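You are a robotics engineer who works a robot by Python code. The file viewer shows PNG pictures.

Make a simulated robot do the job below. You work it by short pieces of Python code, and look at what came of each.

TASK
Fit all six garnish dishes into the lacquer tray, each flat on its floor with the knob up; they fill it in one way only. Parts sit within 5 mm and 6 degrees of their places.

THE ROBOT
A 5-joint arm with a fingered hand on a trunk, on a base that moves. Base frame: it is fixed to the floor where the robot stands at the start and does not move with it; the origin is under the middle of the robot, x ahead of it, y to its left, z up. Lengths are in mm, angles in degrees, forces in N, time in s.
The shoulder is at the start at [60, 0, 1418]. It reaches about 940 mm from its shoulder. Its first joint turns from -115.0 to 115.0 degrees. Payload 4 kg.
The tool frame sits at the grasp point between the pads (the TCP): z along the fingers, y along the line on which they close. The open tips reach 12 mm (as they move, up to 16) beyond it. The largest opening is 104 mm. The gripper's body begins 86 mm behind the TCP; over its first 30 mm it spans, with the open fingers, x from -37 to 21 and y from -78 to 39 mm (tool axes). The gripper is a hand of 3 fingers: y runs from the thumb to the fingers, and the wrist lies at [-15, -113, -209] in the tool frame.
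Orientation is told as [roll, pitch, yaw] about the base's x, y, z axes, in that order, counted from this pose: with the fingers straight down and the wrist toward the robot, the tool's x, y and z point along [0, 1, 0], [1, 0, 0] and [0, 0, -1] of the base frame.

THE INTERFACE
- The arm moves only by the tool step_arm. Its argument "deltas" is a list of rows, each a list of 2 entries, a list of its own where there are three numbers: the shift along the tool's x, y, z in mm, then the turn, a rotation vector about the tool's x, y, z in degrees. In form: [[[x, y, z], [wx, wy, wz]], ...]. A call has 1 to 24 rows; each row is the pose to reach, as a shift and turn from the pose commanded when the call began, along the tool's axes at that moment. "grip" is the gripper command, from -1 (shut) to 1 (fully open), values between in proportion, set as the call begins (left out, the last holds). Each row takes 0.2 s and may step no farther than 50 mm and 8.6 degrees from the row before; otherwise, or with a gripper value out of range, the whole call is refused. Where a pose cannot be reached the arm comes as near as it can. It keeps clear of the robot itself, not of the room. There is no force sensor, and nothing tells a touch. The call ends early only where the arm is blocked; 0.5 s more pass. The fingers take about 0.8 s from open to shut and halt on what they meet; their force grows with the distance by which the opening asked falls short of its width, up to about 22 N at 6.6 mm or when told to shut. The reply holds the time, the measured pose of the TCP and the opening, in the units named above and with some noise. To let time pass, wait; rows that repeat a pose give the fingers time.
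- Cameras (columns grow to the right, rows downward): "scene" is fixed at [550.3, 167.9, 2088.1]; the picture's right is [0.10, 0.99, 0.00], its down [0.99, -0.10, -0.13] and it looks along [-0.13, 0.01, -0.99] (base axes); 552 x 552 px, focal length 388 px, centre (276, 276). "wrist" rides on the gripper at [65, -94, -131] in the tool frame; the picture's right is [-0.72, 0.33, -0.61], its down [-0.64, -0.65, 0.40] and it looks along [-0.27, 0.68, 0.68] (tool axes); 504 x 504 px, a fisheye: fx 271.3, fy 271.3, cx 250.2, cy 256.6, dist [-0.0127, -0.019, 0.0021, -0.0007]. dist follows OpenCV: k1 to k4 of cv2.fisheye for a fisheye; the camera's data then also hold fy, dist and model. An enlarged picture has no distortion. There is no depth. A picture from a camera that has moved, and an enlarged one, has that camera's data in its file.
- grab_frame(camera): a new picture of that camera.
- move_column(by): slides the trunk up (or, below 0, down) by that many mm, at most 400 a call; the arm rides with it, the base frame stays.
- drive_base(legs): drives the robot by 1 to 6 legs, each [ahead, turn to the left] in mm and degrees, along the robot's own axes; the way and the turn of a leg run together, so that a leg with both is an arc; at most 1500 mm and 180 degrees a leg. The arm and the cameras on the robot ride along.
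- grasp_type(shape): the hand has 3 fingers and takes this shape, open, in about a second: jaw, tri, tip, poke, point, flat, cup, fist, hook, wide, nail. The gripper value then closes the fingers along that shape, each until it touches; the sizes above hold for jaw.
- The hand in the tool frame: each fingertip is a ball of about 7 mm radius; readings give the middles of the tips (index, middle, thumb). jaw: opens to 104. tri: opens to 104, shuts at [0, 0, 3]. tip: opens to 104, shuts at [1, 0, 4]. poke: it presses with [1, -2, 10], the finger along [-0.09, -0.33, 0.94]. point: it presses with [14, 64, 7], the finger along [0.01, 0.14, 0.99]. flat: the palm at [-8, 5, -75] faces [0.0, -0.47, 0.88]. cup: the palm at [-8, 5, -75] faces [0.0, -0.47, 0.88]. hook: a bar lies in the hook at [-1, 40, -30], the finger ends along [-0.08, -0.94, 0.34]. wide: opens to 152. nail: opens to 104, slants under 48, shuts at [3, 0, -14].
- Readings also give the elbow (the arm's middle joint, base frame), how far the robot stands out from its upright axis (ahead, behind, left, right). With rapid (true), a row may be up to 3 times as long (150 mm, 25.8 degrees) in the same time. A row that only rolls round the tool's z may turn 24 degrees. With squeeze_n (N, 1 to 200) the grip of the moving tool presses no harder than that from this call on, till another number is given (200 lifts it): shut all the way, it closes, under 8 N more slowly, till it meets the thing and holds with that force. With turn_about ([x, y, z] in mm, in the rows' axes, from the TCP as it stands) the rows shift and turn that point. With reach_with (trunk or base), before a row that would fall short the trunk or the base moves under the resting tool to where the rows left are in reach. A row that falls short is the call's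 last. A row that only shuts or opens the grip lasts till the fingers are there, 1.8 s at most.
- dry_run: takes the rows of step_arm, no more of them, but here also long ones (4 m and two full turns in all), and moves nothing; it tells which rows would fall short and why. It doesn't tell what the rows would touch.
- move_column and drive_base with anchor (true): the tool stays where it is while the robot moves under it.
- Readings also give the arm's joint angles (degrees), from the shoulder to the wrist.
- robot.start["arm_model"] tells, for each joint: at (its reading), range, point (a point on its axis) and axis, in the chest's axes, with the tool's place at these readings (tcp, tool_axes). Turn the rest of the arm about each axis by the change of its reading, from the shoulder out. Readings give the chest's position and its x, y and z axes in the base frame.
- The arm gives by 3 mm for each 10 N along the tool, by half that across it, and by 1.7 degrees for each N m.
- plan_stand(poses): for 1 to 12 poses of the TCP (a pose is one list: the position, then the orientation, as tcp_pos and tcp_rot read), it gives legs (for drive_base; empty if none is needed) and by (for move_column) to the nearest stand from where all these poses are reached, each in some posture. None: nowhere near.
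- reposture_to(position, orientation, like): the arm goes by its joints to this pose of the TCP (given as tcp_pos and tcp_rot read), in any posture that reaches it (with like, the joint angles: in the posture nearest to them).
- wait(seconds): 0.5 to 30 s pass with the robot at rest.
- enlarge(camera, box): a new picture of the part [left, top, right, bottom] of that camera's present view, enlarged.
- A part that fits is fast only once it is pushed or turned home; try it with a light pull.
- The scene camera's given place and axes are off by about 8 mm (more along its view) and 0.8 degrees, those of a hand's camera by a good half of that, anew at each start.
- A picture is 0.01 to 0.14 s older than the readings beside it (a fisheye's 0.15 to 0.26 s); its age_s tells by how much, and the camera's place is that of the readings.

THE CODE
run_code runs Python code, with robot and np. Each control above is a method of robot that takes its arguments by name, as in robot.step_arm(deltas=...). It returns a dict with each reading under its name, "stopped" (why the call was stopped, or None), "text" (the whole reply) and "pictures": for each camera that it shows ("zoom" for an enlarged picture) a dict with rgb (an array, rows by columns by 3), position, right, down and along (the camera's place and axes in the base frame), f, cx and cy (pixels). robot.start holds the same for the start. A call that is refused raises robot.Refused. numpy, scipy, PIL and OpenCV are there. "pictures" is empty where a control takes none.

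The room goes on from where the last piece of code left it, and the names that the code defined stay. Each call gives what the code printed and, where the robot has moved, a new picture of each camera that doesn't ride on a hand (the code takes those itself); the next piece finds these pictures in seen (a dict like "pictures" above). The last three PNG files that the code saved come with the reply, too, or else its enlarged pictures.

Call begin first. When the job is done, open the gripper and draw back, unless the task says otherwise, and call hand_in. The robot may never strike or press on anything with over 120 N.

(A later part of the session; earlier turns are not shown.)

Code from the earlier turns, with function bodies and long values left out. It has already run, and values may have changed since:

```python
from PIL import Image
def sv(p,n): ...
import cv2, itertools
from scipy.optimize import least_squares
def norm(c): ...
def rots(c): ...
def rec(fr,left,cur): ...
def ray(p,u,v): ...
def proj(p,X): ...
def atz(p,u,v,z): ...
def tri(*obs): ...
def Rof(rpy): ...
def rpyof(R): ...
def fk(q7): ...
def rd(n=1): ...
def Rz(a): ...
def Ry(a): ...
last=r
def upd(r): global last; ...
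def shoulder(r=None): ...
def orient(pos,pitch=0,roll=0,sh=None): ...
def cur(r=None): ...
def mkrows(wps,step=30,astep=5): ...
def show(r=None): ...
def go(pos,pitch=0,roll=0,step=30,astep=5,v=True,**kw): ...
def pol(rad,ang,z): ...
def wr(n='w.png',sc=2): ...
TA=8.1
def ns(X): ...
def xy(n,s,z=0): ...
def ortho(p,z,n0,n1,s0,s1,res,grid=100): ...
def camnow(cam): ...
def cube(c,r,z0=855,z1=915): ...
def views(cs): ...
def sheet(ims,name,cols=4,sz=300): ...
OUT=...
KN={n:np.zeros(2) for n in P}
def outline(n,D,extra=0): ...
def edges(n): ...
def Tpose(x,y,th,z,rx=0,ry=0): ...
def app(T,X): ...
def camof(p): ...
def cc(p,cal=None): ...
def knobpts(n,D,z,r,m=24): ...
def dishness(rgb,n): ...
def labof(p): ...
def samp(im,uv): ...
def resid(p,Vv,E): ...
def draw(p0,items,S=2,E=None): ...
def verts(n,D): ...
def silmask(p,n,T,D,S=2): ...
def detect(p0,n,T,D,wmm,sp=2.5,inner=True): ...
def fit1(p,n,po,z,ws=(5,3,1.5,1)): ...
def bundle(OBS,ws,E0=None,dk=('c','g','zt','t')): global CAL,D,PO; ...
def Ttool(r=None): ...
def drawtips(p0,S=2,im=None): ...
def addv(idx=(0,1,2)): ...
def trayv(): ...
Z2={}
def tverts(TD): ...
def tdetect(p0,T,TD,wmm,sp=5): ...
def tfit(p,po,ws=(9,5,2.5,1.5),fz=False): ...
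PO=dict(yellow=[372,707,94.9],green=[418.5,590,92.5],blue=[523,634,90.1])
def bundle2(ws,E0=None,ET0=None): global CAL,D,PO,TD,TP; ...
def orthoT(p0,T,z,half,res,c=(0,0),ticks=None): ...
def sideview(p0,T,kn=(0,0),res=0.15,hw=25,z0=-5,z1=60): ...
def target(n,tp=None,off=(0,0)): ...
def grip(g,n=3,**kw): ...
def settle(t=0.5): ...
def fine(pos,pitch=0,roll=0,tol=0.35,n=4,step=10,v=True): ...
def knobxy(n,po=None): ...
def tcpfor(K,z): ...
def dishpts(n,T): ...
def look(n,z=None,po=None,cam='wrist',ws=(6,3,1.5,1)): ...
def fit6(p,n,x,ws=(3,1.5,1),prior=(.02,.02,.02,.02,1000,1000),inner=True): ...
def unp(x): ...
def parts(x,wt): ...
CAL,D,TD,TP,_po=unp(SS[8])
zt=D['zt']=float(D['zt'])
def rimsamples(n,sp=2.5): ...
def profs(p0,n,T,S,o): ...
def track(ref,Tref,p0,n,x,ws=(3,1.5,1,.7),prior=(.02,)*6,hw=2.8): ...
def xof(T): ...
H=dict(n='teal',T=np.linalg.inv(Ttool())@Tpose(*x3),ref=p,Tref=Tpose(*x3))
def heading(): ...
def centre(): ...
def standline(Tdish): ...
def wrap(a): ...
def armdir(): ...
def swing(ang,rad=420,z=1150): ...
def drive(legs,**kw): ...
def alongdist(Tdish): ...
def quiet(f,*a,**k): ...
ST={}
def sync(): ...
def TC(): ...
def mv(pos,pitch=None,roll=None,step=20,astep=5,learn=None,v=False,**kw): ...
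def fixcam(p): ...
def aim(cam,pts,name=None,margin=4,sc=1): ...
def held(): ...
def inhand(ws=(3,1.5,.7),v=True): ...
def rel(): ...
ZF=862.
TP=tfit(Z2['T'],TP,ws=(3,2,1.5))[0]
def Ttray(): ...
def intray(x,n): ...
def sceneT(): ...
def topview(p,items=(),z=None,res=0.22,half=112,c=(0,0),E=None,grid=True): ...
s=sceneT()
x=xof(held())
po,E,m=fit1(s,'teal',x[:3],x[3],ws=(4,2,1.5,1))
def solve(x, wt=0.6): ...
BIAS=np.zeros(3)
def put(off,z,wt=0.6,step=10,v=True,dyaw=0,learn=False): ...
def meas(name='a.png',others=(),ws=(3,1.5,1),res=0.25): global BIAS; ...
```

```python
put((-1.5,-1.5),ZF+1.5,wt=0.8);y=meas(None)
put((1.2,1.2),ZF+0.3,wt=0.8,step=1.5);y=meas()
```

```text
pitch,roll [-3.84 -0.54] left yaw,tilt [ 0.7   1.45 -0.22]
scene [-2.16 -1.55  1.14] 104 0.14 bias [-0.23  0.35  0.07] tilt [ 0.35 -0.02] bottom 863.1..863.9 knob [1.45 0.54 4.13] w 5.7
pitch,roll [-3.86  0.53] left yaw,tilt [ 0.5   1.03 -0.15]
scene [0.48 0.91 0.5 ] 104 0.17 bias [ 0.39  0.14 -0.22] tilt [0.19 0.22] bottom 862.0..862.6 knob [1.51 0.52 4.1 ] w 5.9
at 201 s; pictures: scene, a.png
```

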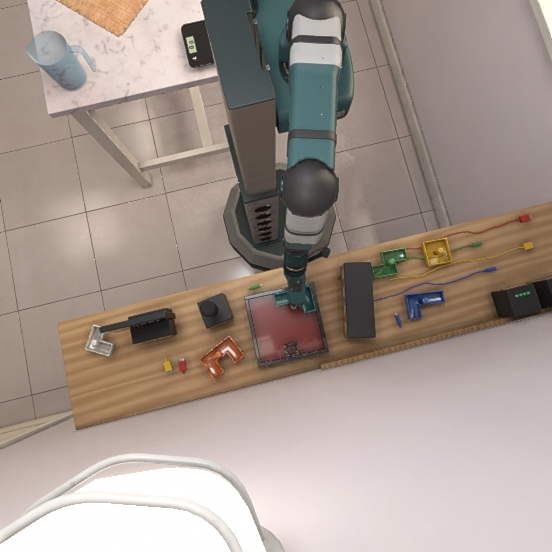

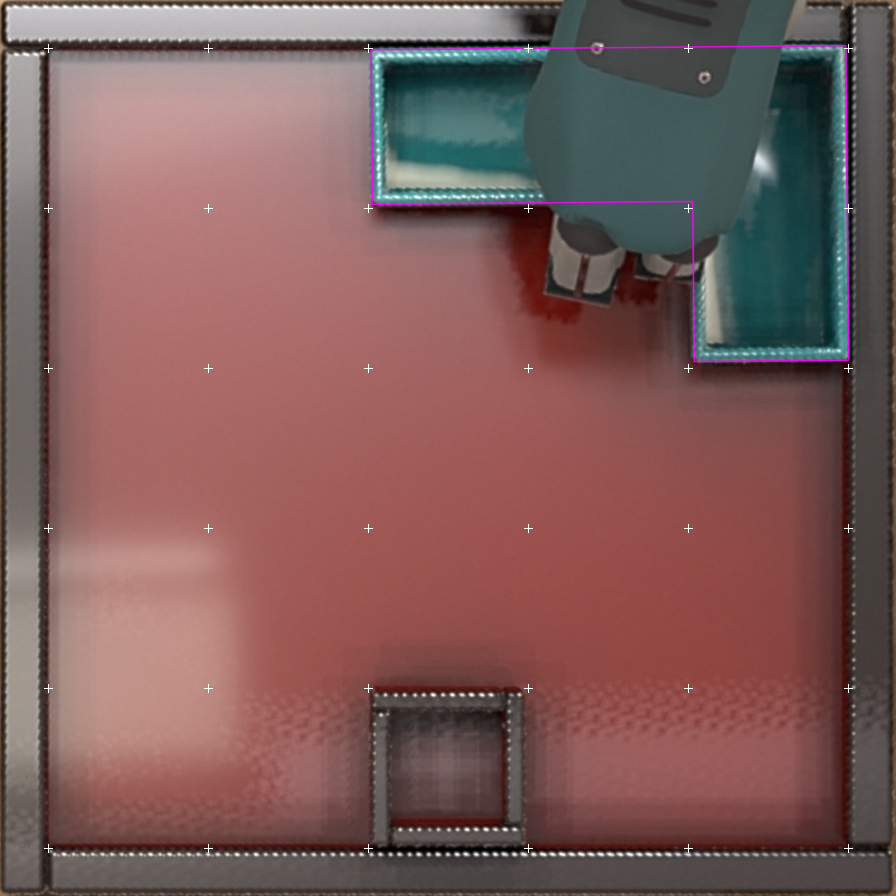

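```python
def nudge(dx,dy,dz=0,step=1.):
    mv(ST['p']+Rz(TP[2])@np.array([dx,dy,dz]),step=step,learn=False);settle()
nudge(1,1,-0.4);y=meas(None);print(tfit(H['s'],TP,ws=(2,1.5))[0]-TP)
PL={}
def release(g=-0.4,up=45):
    grip(-1,n=2,squeeze_n=3);grip(-0.62,n=3);grip(g,n=3);settle();print('open',last['grip_width'])
    mv(ST['p']+[0,0,up],step=8);settle()
def check(name='a.png',res=0.25):
    s=sceneT();print('tray shift',tfit(s,TP,ws=(3,2,1.5))[0]-TP)
    for n in PL:
        po,E,m=fit1(s,n,PL[n],ZF,ws=(2.5,1.5,1));PL[n]=po;print(n,intray(po,n),len(E),m.round(2))
    Image.fromarray(topview(s,[],res=res)).save(name);return s
PL['teal']=y[:3];release();mv(pol(420,TA+10,1000),0,0);mv(pol(420,TA+30,1150));s=check()
```

```text
scene [0.56 1.05 0.41] 101 0.22 bias [ 1.32 -0.66 -0.37] tilt [0.19 0.35] bottom 861.6..862.3 knob [1.51 0.65 4.07] w 5.9
[ 0.22  0.01 -0.07]
open 30.9
tray shift [ 0.14 -0.   -0.04]
teal [ 1.05  1.38 -0.01] 138 0.2
at 214 s; pictures: scene, a.png
```

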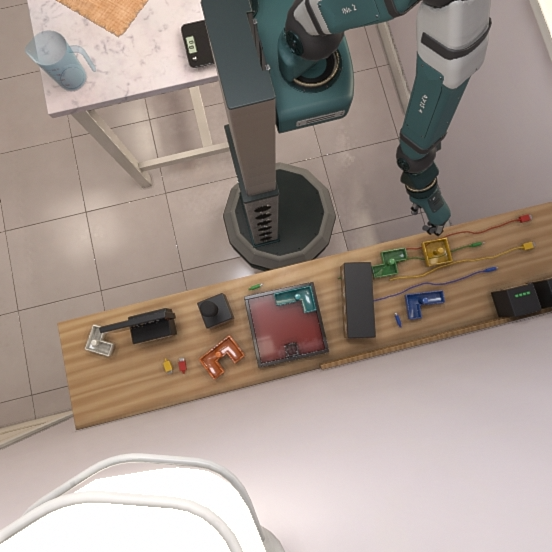

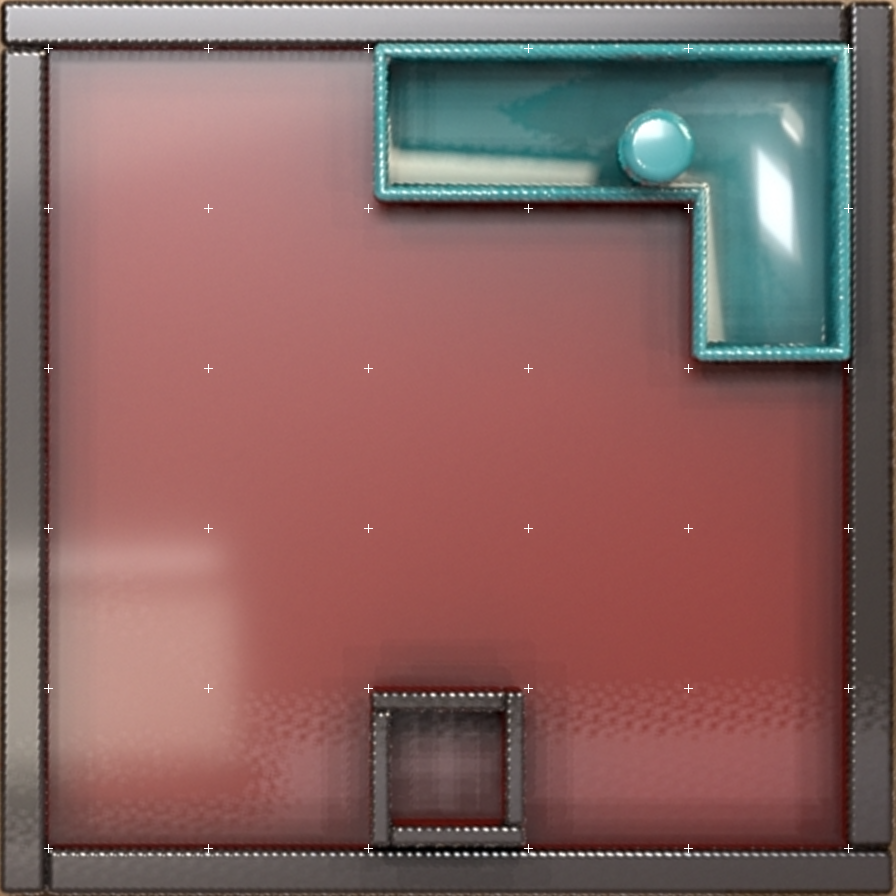

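```python
def swing(ang,rad=420,z=1150):
    a0=armdir();d=wrap(ang-heading())-wrap(a0-heading());k=max(1,int(np.ceil(abs(d)/20)))
    for i in range(k): mv(pol(rad,a0+d*(i+1)/k,z),0,0,step=35)
def drive(legs,**kw):
    r=upd(robot.drive_base(legs=legs,**kw));settle();sync();print('base',ns(centre())[:2],'hd rel %.2f'%(heading()-TA),'shoulder',ns(shoulder())[:2],'hand',ns(ST['p']),r['stands out'],r['clock']);return r
drive([[300,0]])
drive([[0,TA-heading()]])
drive([[145,0]])
K=knobxy('orange');print(ns(K),orient(K)[1]-TA,np.linalg.norm((K-shoulder())[:2]))
s=aim('scene',[xy(480,-130,900),xy(680,-20,900)]);Image.fromarray(draw(s,[('orange',Tpose(*PO['orange'],zt))],2)).save('a.png')
print(fit1(s,'orange',PO['orange'],zt,ws=(3,1.5,1))[0],PO['orange'])
```

```text
base [ 36.87 531.61] hd rel 90.80 shoulder [ 36.04 591.6 ] hand [ 398.3   802.89 1150.2 ] [304.0, 286.0, 326.0, 427.0] 216.1
base [ 36.82 531.92] hd rel -0.10 shoulder [ 96.82 531.81] hand [ 300.38  165.22 1150.6 ] [306.0, 286.0, 326.0, 427.0] 220.7
base [181.05 531.19] hd rel -0.10 shoulder [241.05 531.08] hand [ 446.96  165.37 1150.2 ] [306.0, 286.0, 326.0, 428.0] 223.2
[ 616.52 -102.89    0.  ] -60.542176833158905 736.8100387921287
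[632.88  -9.64 121.86] [632.44 -10.14 122.63]
at 224 s; pictures: scene, a.png
```

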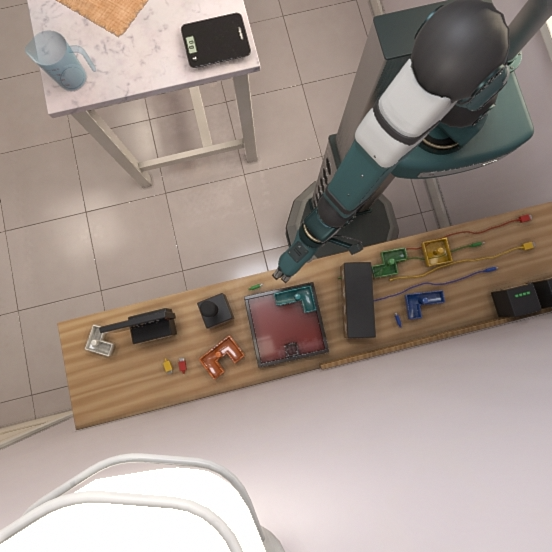

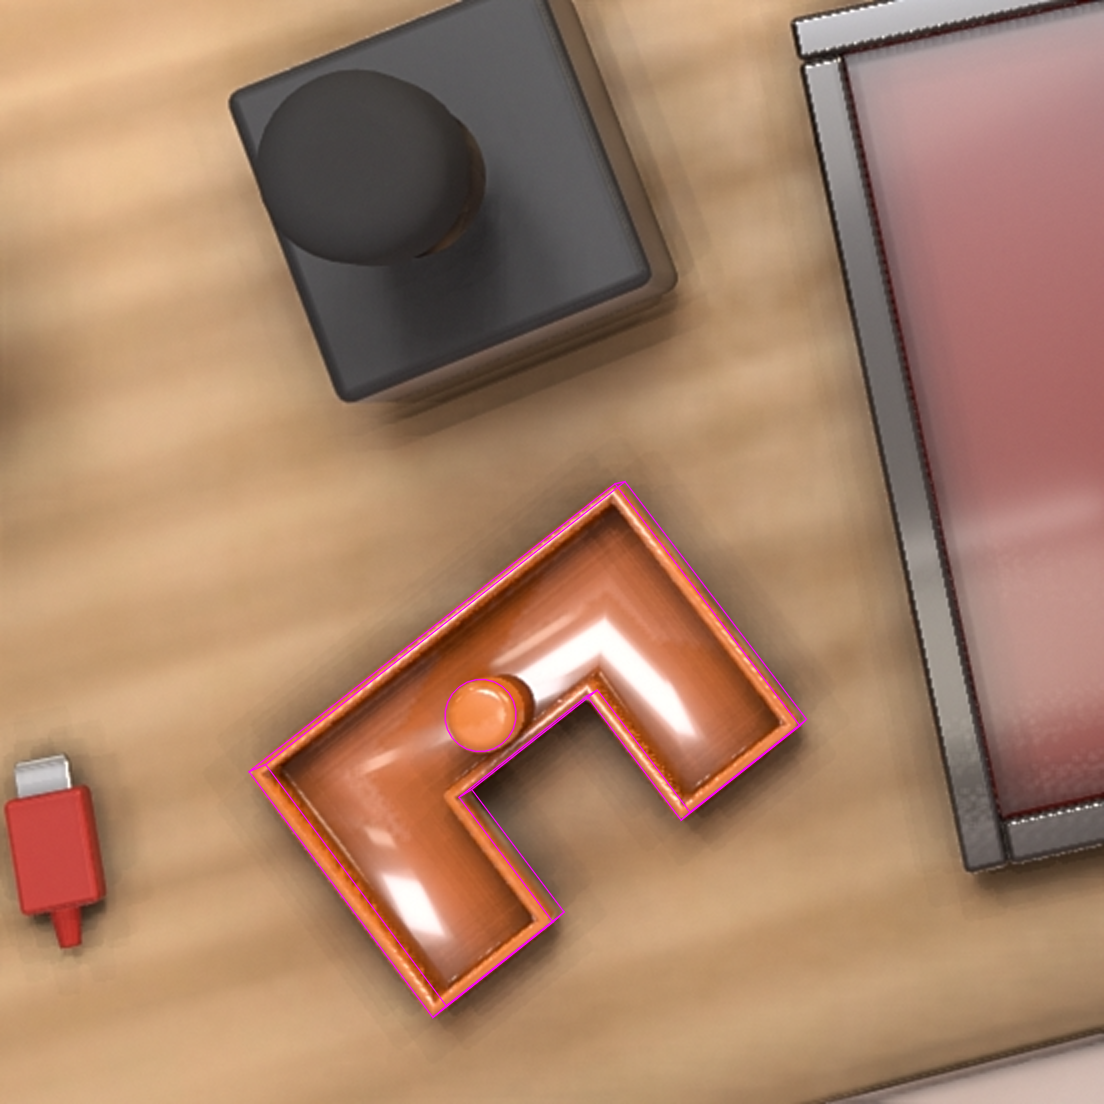

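```python
def column(by): upd(robot.move_column(by=by));settle();sync();show()
column(-100)
def tcpfor(K,z):
    R,_=orient(K,sh=ST['sh']);p=np.array(K,float)-0.3*R[:,1]-0.8*R[:,0];p[2]=z;return p
grip(-0.25,squeeze_n=200)
K=knobxy('orange');mv(pol(430,armdir(),1120),0,0);mv(tcpfor(K,1120));mv(tcpfor(K,960),step=15,v=True);settle()
p,po,im=look('orange')
s=aim('scene',[xy(440,-130,900),xy(680,-20,900)])
sheet([im,s['rgb']],'a.png',2,700)
```

```text
tcp [417.9, 225.7, 1050.6] [-0.1, 0.0, -54.8] w 30.9 q [62.8, 28.5, 0.0, 139.3, 0.0, -24.8, -0.1] chest [104.7, 551.4, 1318.7] hd 8.0 t 226.1
dev [ 1.55 -0.16  0.2 ] tcp [625.6, -15.4, 960.2] [0.0, -0.1, -52.6] w 38.0 q [60.4, 73.2, 0.0, 59.0, 0.0, 10.7, 0.1] chest [104.8, 551.3, 1318.7] hd 8.0 t 234.7
wrist orange [631.91 -10.14 122.93] d [-0.53 -0.    0.3 ] 174 0.12
at 235 s; pictures: scene, a.png
```

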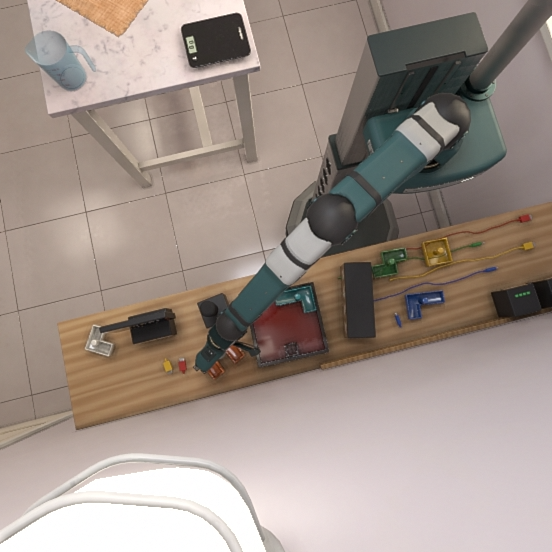

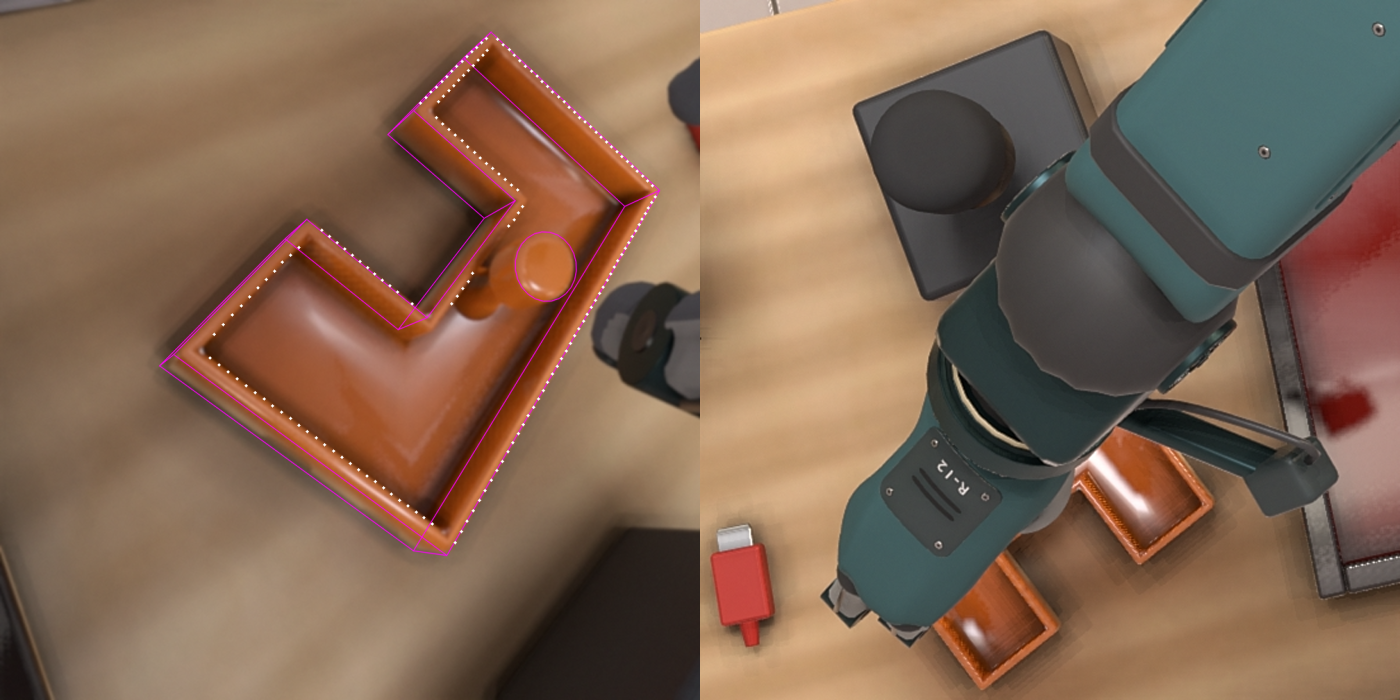

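```python
def descend(n):
    K=knobxy(n);mv(tcpfor(K,915),step=10);settle()
    p,po,im=look(n,ws=(3,1.5,1));PO[n]=po;K=knobxy(n)
    mv(tcpfor(K,zt+41.5),step=6,learn=False);settle()
    p,po,im=look(n,ws=(3,1.5,1));PO[n]=po;K=knobxy(n)
    print('knob in tool',app(np.linalg.inv(TC()),[[K[0],K[1],zt+38]])[0])
    H.update(n=n,ref=p,Tref=Tpose(*po,zt),T=np.linalg.inv(TC())@Tpose(*po,zt));return im
def close():
    global BIAS
    BIAS=np.zeros(3)
    grip(-0.55,n=2);grip(-1,n=6,squeeze_n=4);grip(-1,n=3,squeeze_n=200);settle();inhand();rel()
    mv(ST['p']+[0,0,15],step=4,learn=False);settle();im=inhand();rel();print(last['fingertips'])
    H['ref']=H['p'];H['Tref']=held();return im
PO['orange']=po
im1=descend('orange');s=aim('scene',[xy(440,-130,900),xy(680,-20,900)]);im2=close()
sheet([im1,im2,s['rgb']],'a.png',3,500)
```

```text
wrist orange [632.56 -10.45 122.89] d [ 0.65 -0.31 -0.03] 156 0.15
wrist orange [632.62 -10.42 122.85] d [ 0.06  0.03 -0.04] 131 0.08
knob in tool [0.86 0.3  3.5 ]
inhand [633.6  -10.05 124.45 851.18   0.07   0.09] slip [0.98 0.37 1.6  0.04 0.07 0.09] 97 0.022
knob [1.86 0.93 3.46] yaw,tilt [87.02  0.17  0.05] bottom z 851.0..851.3 5.5 243.6
inhand [633.56 -10.16 115.84 865.5    3.03   1.8 ] slip [-0.04 -0.11 -8.61 -0.68  2.96  1.71] 89 0.052
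knob [1.64 1.9  4.16] yaw,tilt [78.41  3.57 -0.39] bottom z 861.6..869.3 4.6 245.3
[[12.6, 11.9, 5.1], [-8.6, 4.9, 3.0], [0.8, -10.9, 2.1]]
at 245 s; pictures: scene, a.png
```

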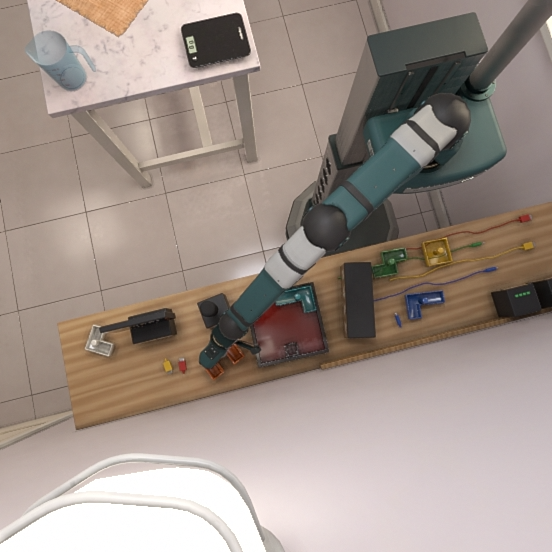

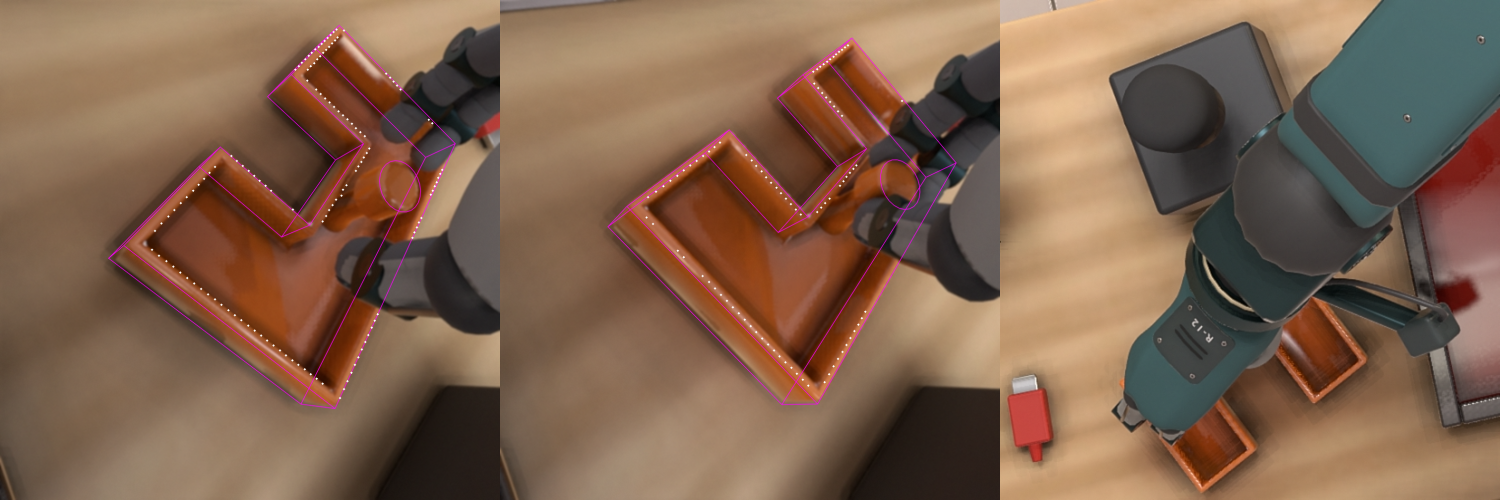

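```python
for i in range(6): settle(1.5);inhand(v=False);rel();print('   ',last['fingertips'])
a=aim('wrist',app(TC(),last['fingertips']),'a.png',margin=25,sc=1.5)
```

```text
knob [1.83 0.7  4.37] yaw,tilt [78.11  3.   -0.37] bottom z 862.1..868.5 1.2 246.8
    [[13.8, 12.1, 5.5], [-12.1, 0.8, 1.1], [-3.8, -6.3, 1.0]]
knob [ 1.9  -0.48  3.52] yaw,tilt [77.62  1.41 -0.3 ] bottom z 864.7..867.6 0.5 248.3
    [[12.8, 11.3, 5.5], [-12.1, 0.8, 1.1], [-4.5, -6.1, 1.7]]
Traceback (most recent call last):
  File "code38", line 40, in inhand
    x,E,m=track(H['ref'],H['Tref'],p,n,x0,ws=ws)
          ~~~~~^^^^^^^^^^^^^^^^^^^^^^^^^^^^^^^^^
  File "code33", line 28, in track
    s=least_squares(lambda x:np.r_[f(x),(x-x0)*prior],x,loss='cauchy',f_scale=0.2);x=s.x
  File "code33", line 28, in <lambda>
    s=least_squares(lambda x:np.r_[f(x),(x-x0)*prior],x,loss='cauchy',f_scale=0.2);x=s.x
                                   ~^^^
  File "code33", line 27, in <lambda>
    E=np.array(E);f=lambda x:((proj(pc,app(Tpose(*x),E[:,:3]))-E[:,3:5])*E[:,5:7]).sum(1)/E[:,7]
                                                     ~^^^^^^
IndexError: too many indices for array: array is 1-dimensional, but 2 were indexed
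at 250 s; pictures: scene, 409_zoom.png, 411_zoom.png, 413_zoom.png
```

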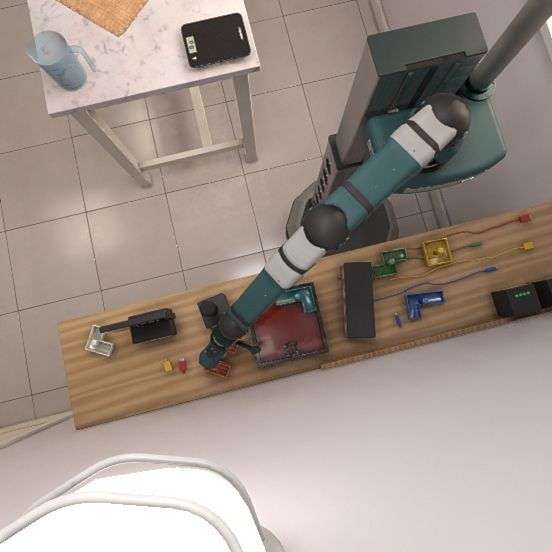

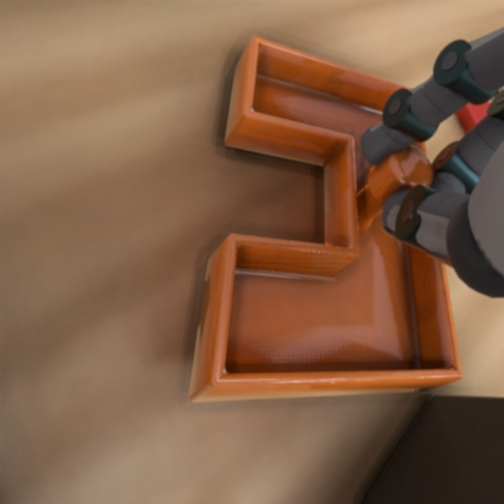

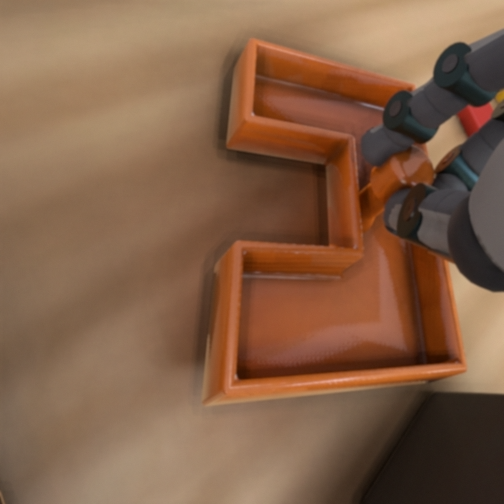

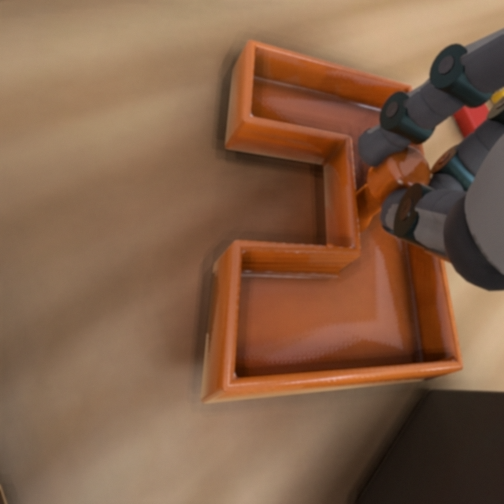

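```python
grip(-1,n=1,squeeze_n=5)
mv(ST['p']+[0,0,-14],step=3,learn=False);settle();a=aim('wrist',cube(ST['p'],60,851,900))
grip(-0.7,n=3,squeeze_n=3);grip(-0.25,n=4);settle();print(last['fingertips']);mv(ST['p']+[0,0,50],step=8);settle()
b=aim('wrist',cube(ST['p'],60,851,900));s=aim('scene',[xy(440,-130,900),xy(680,-20,900)])
sheet([a['rgb'],b['rgb'],s['rgb']],'a.png',3,500)
```

```text
[[9.3, 26.7, 3.9], [-9.0, 27.2, 4.0], [-1.0, -27.8, 3.1]]
at 258 s; pictures: scene, a.png
```

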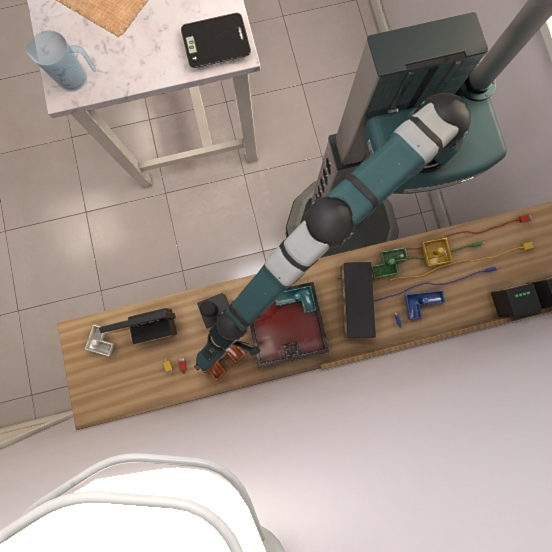

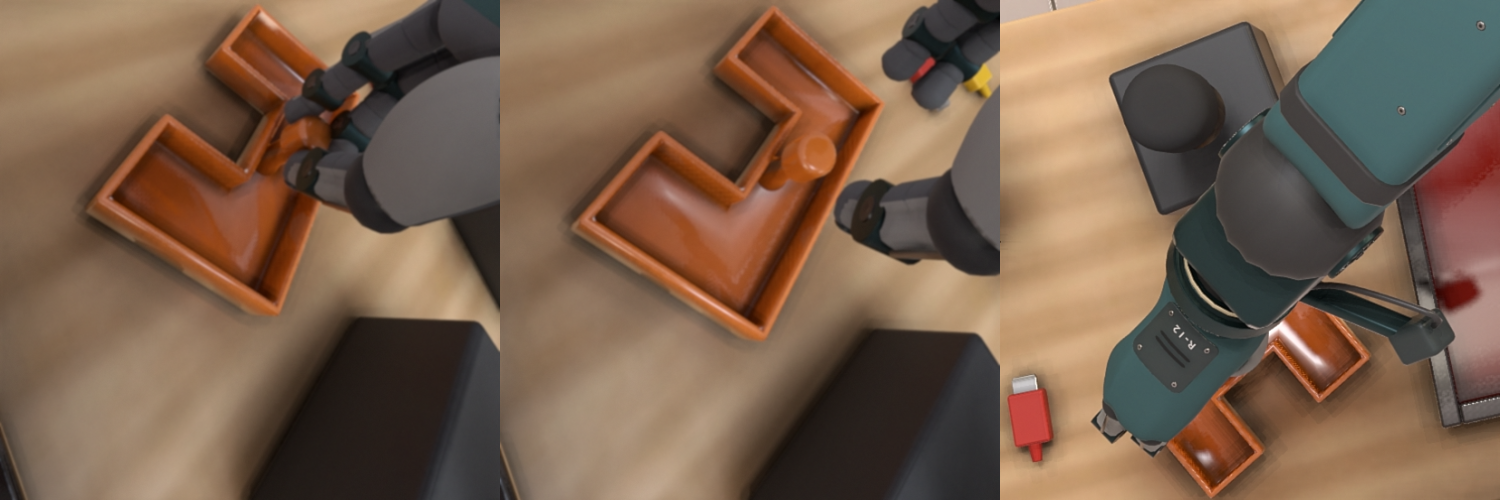

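```python
def tcpfor(K,z):
    R,_=orient(K,sh=ST['sh']);p=np.array(K,float)-0.5*R[:,1]-0.0*R[:,0];p[2]=z;return p
p,po,im=look('orange',po=PO['orange']+[0,0,3],ws=(9,6,3,1.5,1));PO['orange']=po
im1=descend('orange')
def close(N=5,up=8):
    global BIAS
    BIAS=np.zeros(3)
    grip(-0.55,n=2);grip(-1,n=8,squeeze_n=N);settle();inhand();rel()
    mv(ST['p']+[0,0,up],step=4,learn=False);settle();im=inhand();rel();print(last['fingertips'])
    H['ref']=H['p'];H['Tref']=held();return im
im2=close()
for i in range(8): settle(1.5);im3=inhand(v=False);rel()
print(last['fingertips'])
sheet([im1,im2,im3],'a.png',3,500)
```

```text
wrist orange [635.1   -7.97 125.91] d [2.48 2.45 0.06] 159 0.09
wrist orange [634.89  -9.37 125.76] d [-0.21 -1.4  -0.15] 140 0.11
wrist orange [634.97  -9.38 125.66] d [ 0.08 -0.01 -0.1 ] 116 0.12
knob in tool [0.06 0.54 3.5 ]
inhand [634.43  -8.24 125.43 851.06  -0.07  -0.05] slip [-0.54  1.14 -0.23 -0.08 -0.07 -0.05] 94 0.023
knob [ 0.33 -0.79  3.58] yaw,tilt [87.73 -0.04  0.02] bottom z 851.0..851.2 10.5 265.1
inhand [631.82  -9.04 127.73 857.92  -0.99   3.7 ] slip [-2.61 -0.8   2.3  -1.14 -0.92  3.75] 94 0.057
knob [ 0.12 -0.35  4.25] yaw,tilt [90.03  1.53  3.55] bottom z 853.7..861.6 10.5 266.4
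[[9.2, 11.3, 3.6], [-9.3, 8.7, 4.7], [0.5, -15.5, 2.8]]
knob [ 0.22 -0.16  4.77] yaw,tilt [91.17  1.07  3.22] bottom z 853.9..860.5 7.3 267.9
knob [ 0.24 -0.17  4.8 ] yaw,tilt [91.18  1.09  3.21] bottom z 853.9..860.5 7.3 269.4
knob [ 0.24 -0.17  4.8 ] yaw,tilt [91.18  1.09  3.21] bottom z 853.9..860.5 7.3 270.9
knob [ 0.24 -0.17  4.8 ] yaw,tilt [91.18  1.08  3.23] bottom z 853.9..860.5 7.3 272.4
knob [0.36 0.02 4.85] yaw,tilt [89.96  1.78  3.05] bottom z 853.3..861.0 8.0 273.9
knob [0.35 0.03 4.82] yaw,tilt [89.95  1.76  3.08] bottom z 853.3..861.1 8.0 275.4
knob [-0.14 -0.3   4.59] yaw,tilt [90.58  2.16  3.27] bottom z 853.0..861.8 8.7 276.9
knob [-0.17 -0.33  4.58] yaw,tilt [90.61  2.19  3.29] bottom z 852.9..861.9 8.8 278.4
[[8.2, 10.8, 4.4], [-9.3, 8.7, 4.7], [-0.9, -15.9, 2.8]]
at 278 s; pictures: scene, a.png
```

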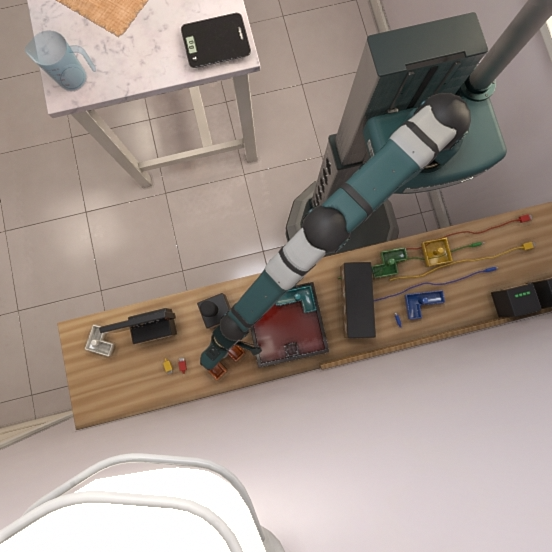

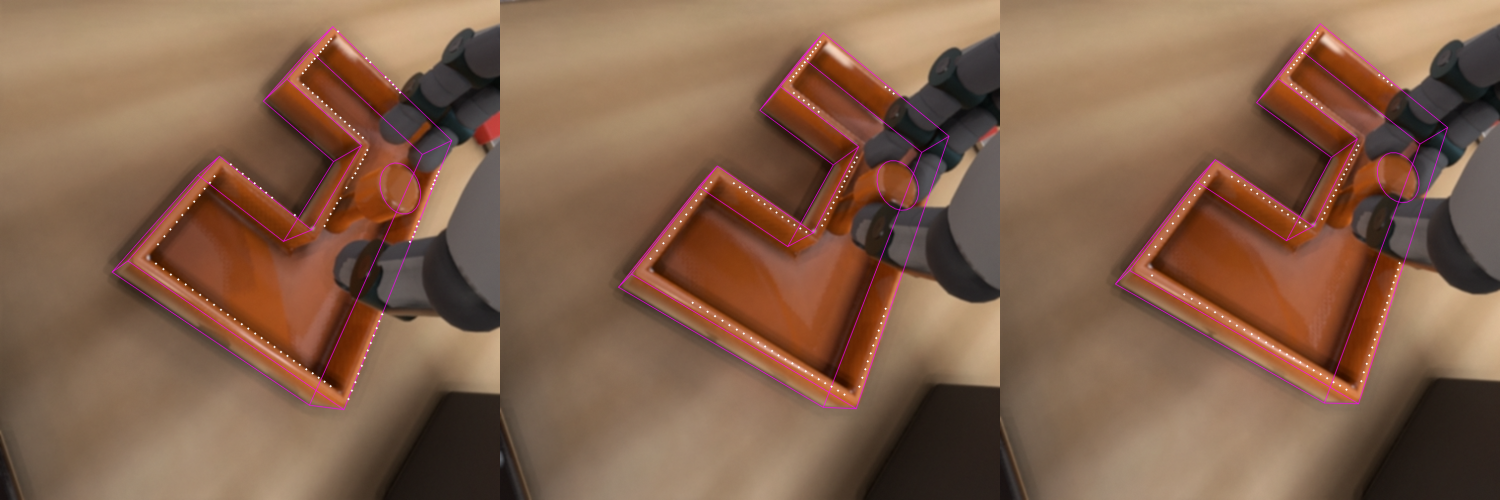

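```python
def regrip(w,N=200,up=8,down=8,watch=8):
    n=H['n']
    mv(ST['p']+[0,0,-down],step=3,learn=False);grip(-0.45,n=5);settle()
    p,po,im=look(n,ws=(6,3,1.5,1));PO[n]=po;K=knobxy(n);print('knob in tool',app(np.linalg.inv(TC()),[[K[0],K[1],zt+38]])[0])
    mv(tcpfor(K,ST['p'][2]),learn=False);settle();p,po,im=look(n,ws=(3,1.5,1));PO[n]=po
    H.update(n=n,ref=p,Tref=Tpose(*po,zt),T=np.linalg.inv(TC())@Tpose(*po,zt))
    grip(-0.65,n=3,squeeze_n=N);grip(w/52-1,n=5);settle();inhand();rel()
    mv(ST['p']+[0,0,up],step=4,learn=False);settle();im=inhand();rel();print(last['fingertips']);H['ref']=H['p'];H['Tref']=held()
    for i in range(watch): settle(1.5);im=inhand(v=False);rel()
    print(last['fingertips']);return im
Image.fromarray(regrip(9.5)).resize((600,600)).save('a.png')
```

```text
wrist orange [633.9   -8.   128.03] d [-1.06  1.39  2.37] 117 0.08
knob in tool [ 0.06 -0.84  3.5 ]
wrist orange [634.35  -8.52 128.04] d [ 0.44 -0.52  0.01] 118 0.07
inhand [634.97  -9.64 128.68 850.75  -0.     0.04] slip [ 0.63 -1.12  0.64 -0.39 -0.    0.04] 100 0.019
knob [-0.14  2.57  3.89] yaw,tilt [90.97  0.08  0.05] bottom z 850.7..850.8 12.1 286.2
inhand [633.39 -10.16 128.08 857.96  -0.51   2.41] slip [-1.58 -0.52 -0.6  -0.79 -0.51  2.36] 96 0.034
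knob [-0.26  2.61  4.37] yaw,tilt [90.37  1.12  2.23] bottom z 855.2..860.4 12.1 287.5
[[8.7, 13.5, 4.3], [-9.2, 13.1, 3.7], [0.8, -12.6, 2.3]]
knob [-0.05  2.63  4.33] yaw,tilt [92.12  1.44  1.1 ] bottom z 855.9..860.3 11.6 289.0
knob [-0.21  2.01  4.58] yaw,tilt [89.74  0.95  1.78] bottom z 855.5..859.8 12.1 290.5
knob [-0.38  2.09  4.78] yaw,tilt [89.74  0.5   0.95] bottom z 856.6..858.7 11.1 292.0
knob [-0.41  1.95  4.74] yaw,tilt [89.87  0.16  1.15] bottom z 856.8..858.5 11.2 293.5
knob [-0.39  1.95  4.76] yaw,tilt [89.87  0.17  1.14] bottom z 856.7..858.5 11.2 295.0
knob [-0.39  1.95  4.76] yaw,tilt [89.88  0.16  1.16] bottom z 856.7..858.5 11.2 296.5
knob [-0.39  1.95  4.76] yaw,tilt [89.88  0.16  1.18] bottom z 856.7..858.5 11.2 298.0
knob [-0.39  1.95  4.76] yaw,tilt [89.88  0.16  1.17] bottom z 856.7..858.5 11.2 299.5
[[8.7, 13.5, 4.3], [-9.8, 11.9, 3.1], [1.1, -13.8, 3.6]]
at 300 s; pictures: scene, a.png
```

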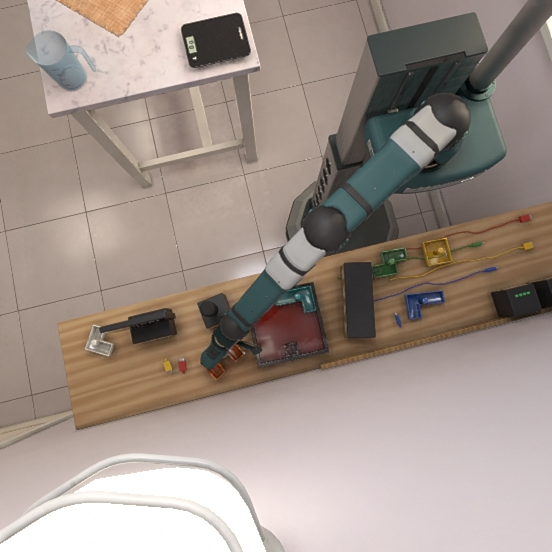

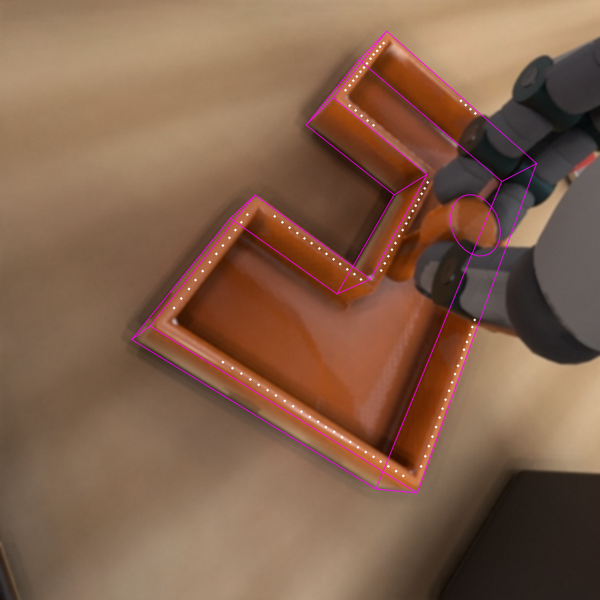

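```python
mv(np.r_[ST['p'][:2],1130],step=15);settle();inhand(v=False);rel()
mv(pol(420,armdir(),1130),step=20);column(60);inhand(v=False);rel()
drive([[-115,0]]);drive([[0,TA+90-heading()]]);inhand(v=False);rel()
swing(TA+0,z=1150);settle();inhand(v=False);rel()
tg=target('orange');d=alongdist(Tpose(*tg,ZF));w,a_=standline(Tpose(*tg,ZF));print(d,'plane dir rel',np.degrees(np.arctan2(a_[1],a_[0]))-TA)
```

```text
knob [-0.55  2.05  4.88] yaw,tilt [90.4   0.24  1.75] bottom z 1085.2..1088.0 11.0 303.7
tcp [428.2, 232.4, 1190.1] [-0.1, -0.1, -53.0] w 10.9 q [61.2, 13.0, 0.0, 140.0, 0.0, -10.1, -0.2] chest [104.6, 552.1, 1377.3] hd 8.0 t 309.1
knob [-1.22  2.54  5.08] yaw,tilt [94.08  2.34  3.11] bottom z 1141.8..1151.1 10.9 309.1
base [ 65.89 531.82] hd rel -0.19 shoulder [125.89 531.62] hand [ 339.08  168.91 1190.3 ] [315.0, 286.0, 326.0, 415.0] 310.9
base [ 66.12 531.99] hd rel 90.75 shoulder [ 65.33 591.99] hand [ 423.26  813.58 1190.7 ] [315.0, 286.0, 326.0, 416.0] 316.4
knob [-2.85  1.92  6.79] yaw,tilt [91.59  2.59  6.07] bottom z 1137.9..1151.7 10.8 316.9
knob [-3.17  2.02  6.82] yaw,tilt [92.02  2.4   5.81] bottom z 1097.4..1110.9 11.5 320.7
-590.0992246915964 plane dir rel 3.664028445146128
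at 321 s; pictures: scene, 495_zoom.png, 500_zoom.png, 504_zoom.png
```

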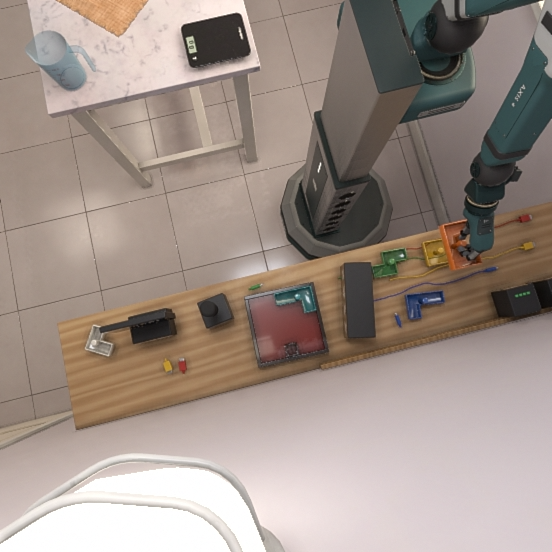

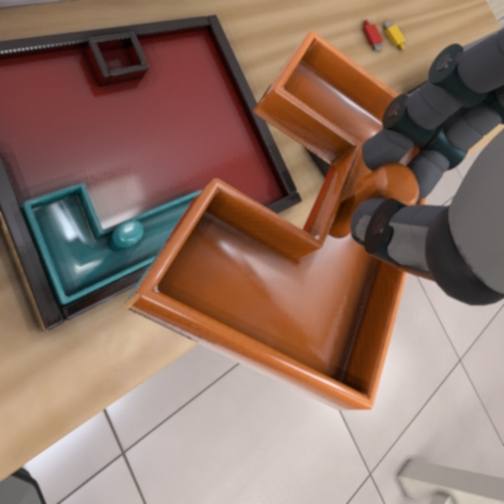

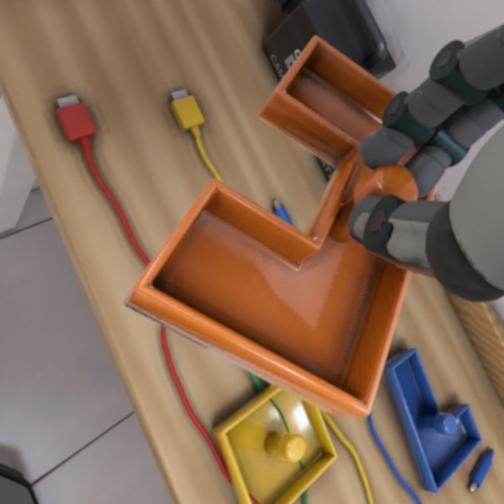

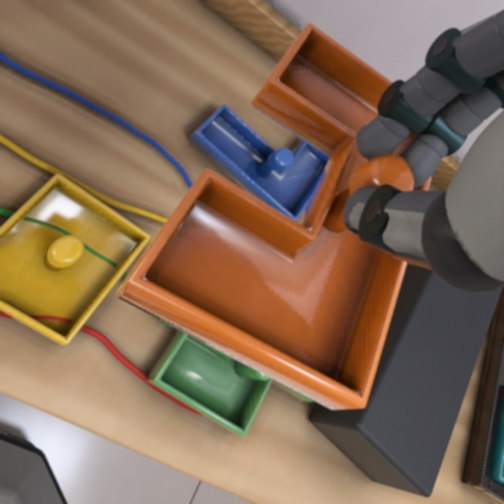

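```python
def canon(p,ref):
    N=504;u,v=np.meshgrid(np.arange(N*2)/2+.25,np.arange(N*2)/2+.25)
    return cv2.remap(p['rgb'],((u-ref['cx'])/ref['f']*p['f']+p['cx']-.5).astype(np.float32),((v-ref['cy'])/ref['f']*p['f']+p['cy']-.5).astype(np.float32),cv2.INTER_CUBIC)
im=inhand(ws=(2,1,.7));A=canon(H['ref'],H['ref']);B=canon(H['p'],H['ref'])
for I in (A,B):
    for g in range(0,1008,100): I[g,::5]=(0,255,255);I[::5,g]=(0,255,255)
sheet([A,B],'a.png',2,750);Image.fromarray(im).resize((750,750)).save('b.png');print(last['fingertips'])
```

```text
inhand [ 396.85  656.03 -171.97 1104.55   -6.08    1.89] slip [-0.01 -0.02 -0.01  0.   -0.01  0.01] 75 0.052
[[8.7, 11.1, 4.6], [-8.6, 13.4, 4.0], [0.4, -12.4, 2.5]]
at 321 s; pictures: a.png, b.png
```

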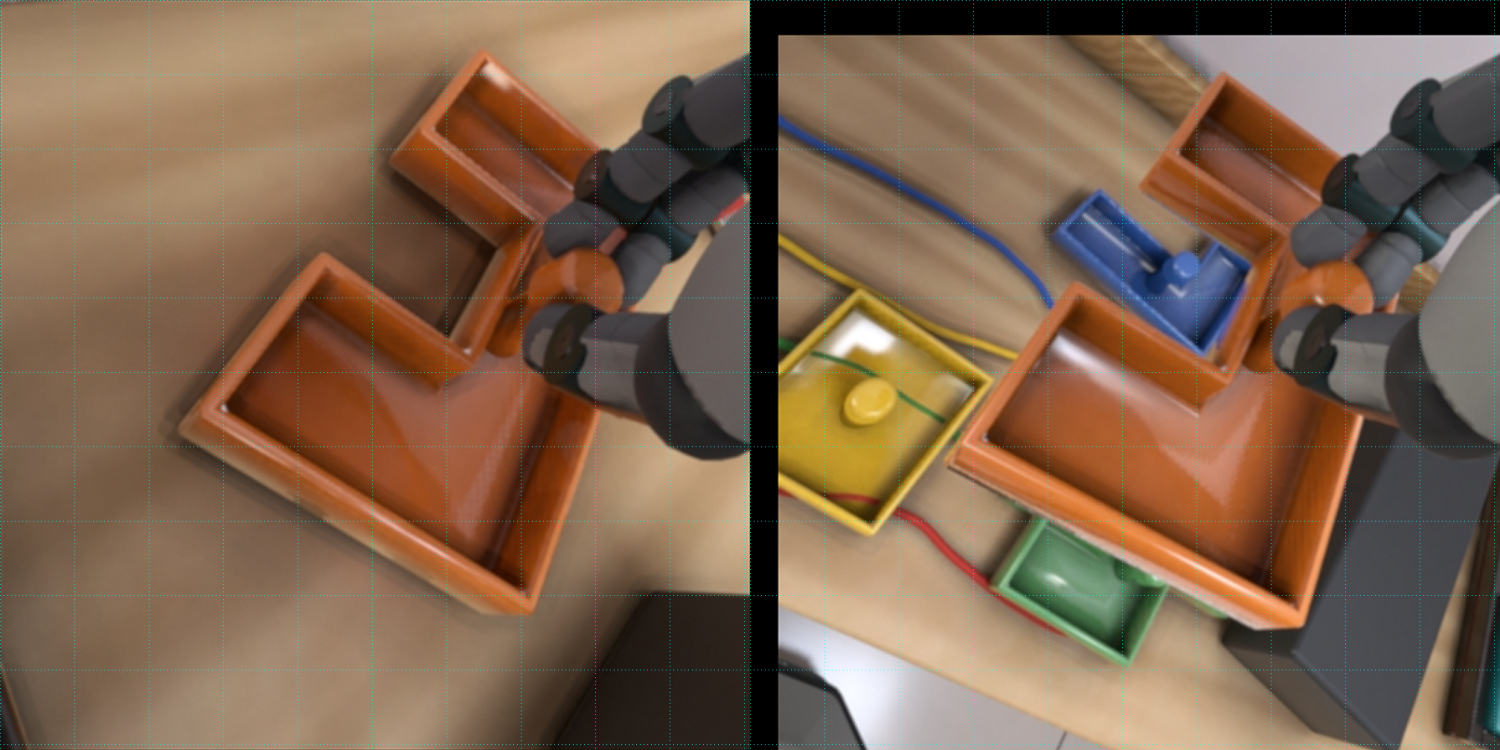

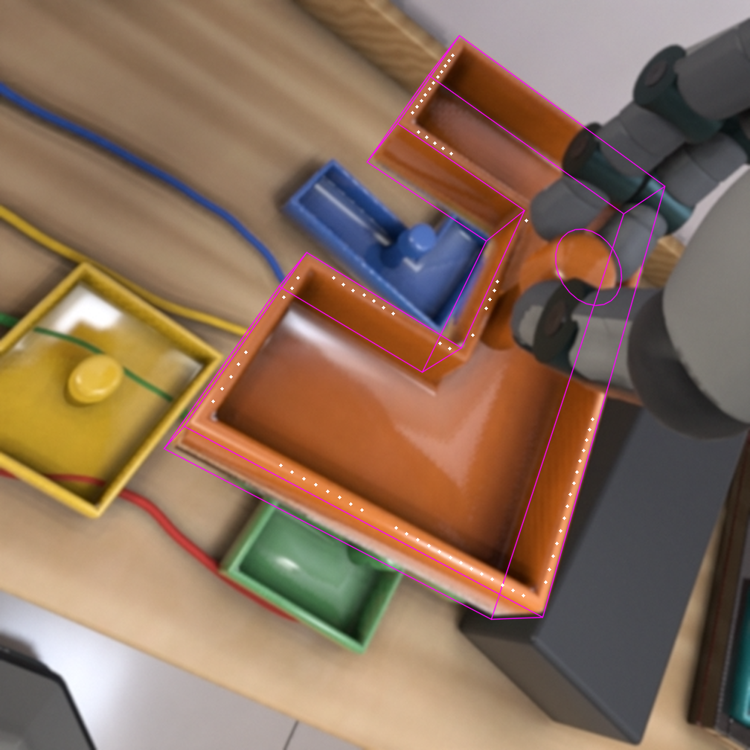

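```python
Kf=xy(510,762)
mv(np.r_[Kf[:2],960],step=18);inhand(v=False);rel()
mv(np.r_[Kf[:2],905],step=10);settle();inhand(v=False);rel()
kz=app(H['T'],[[*KN['orange'],38]])[0][2]
mv(np.r_[ST['p'][:2],zt+38+kz],step=3,learn=False);settle();im=inhand();rel()
PO['orange']=xof(held())[:3]
grip(-0.3,n=5);settle();p,po,im2=look('orange',ws=(6,3,1.5,1));PO['orange']=po
sheet([im,im2],'a.png',2,600)
```

```text
knob [-3.13  1.88  7.33] yaw,tilt [91.47  3.27  4.68] bottom z 907.3..920.9 12.3 324.8
knob [-3.11  1.03  6.05] yaw,tilt [89.58  1.08 -1.08] bottom z 859.6..863.7 10.5 327.0
inhand [ 392.09  833.1  -157.28  855.51   -2.8     4.5 ] slip [-2.27  1.19 -4.09  4.19 -3.16  2.9 ] 37 0.054
knob [-0.    1.57  1.71] yaw,tilt [85.49  5.11  0.41] bottom z 849.5..861.4 10.8 328.8
wrist orange [ 394.23  830.01 -153.71] d [ 2.14 -3.09  3.57] 24 0.05
at 332 s; pictures: scene, a.png
```

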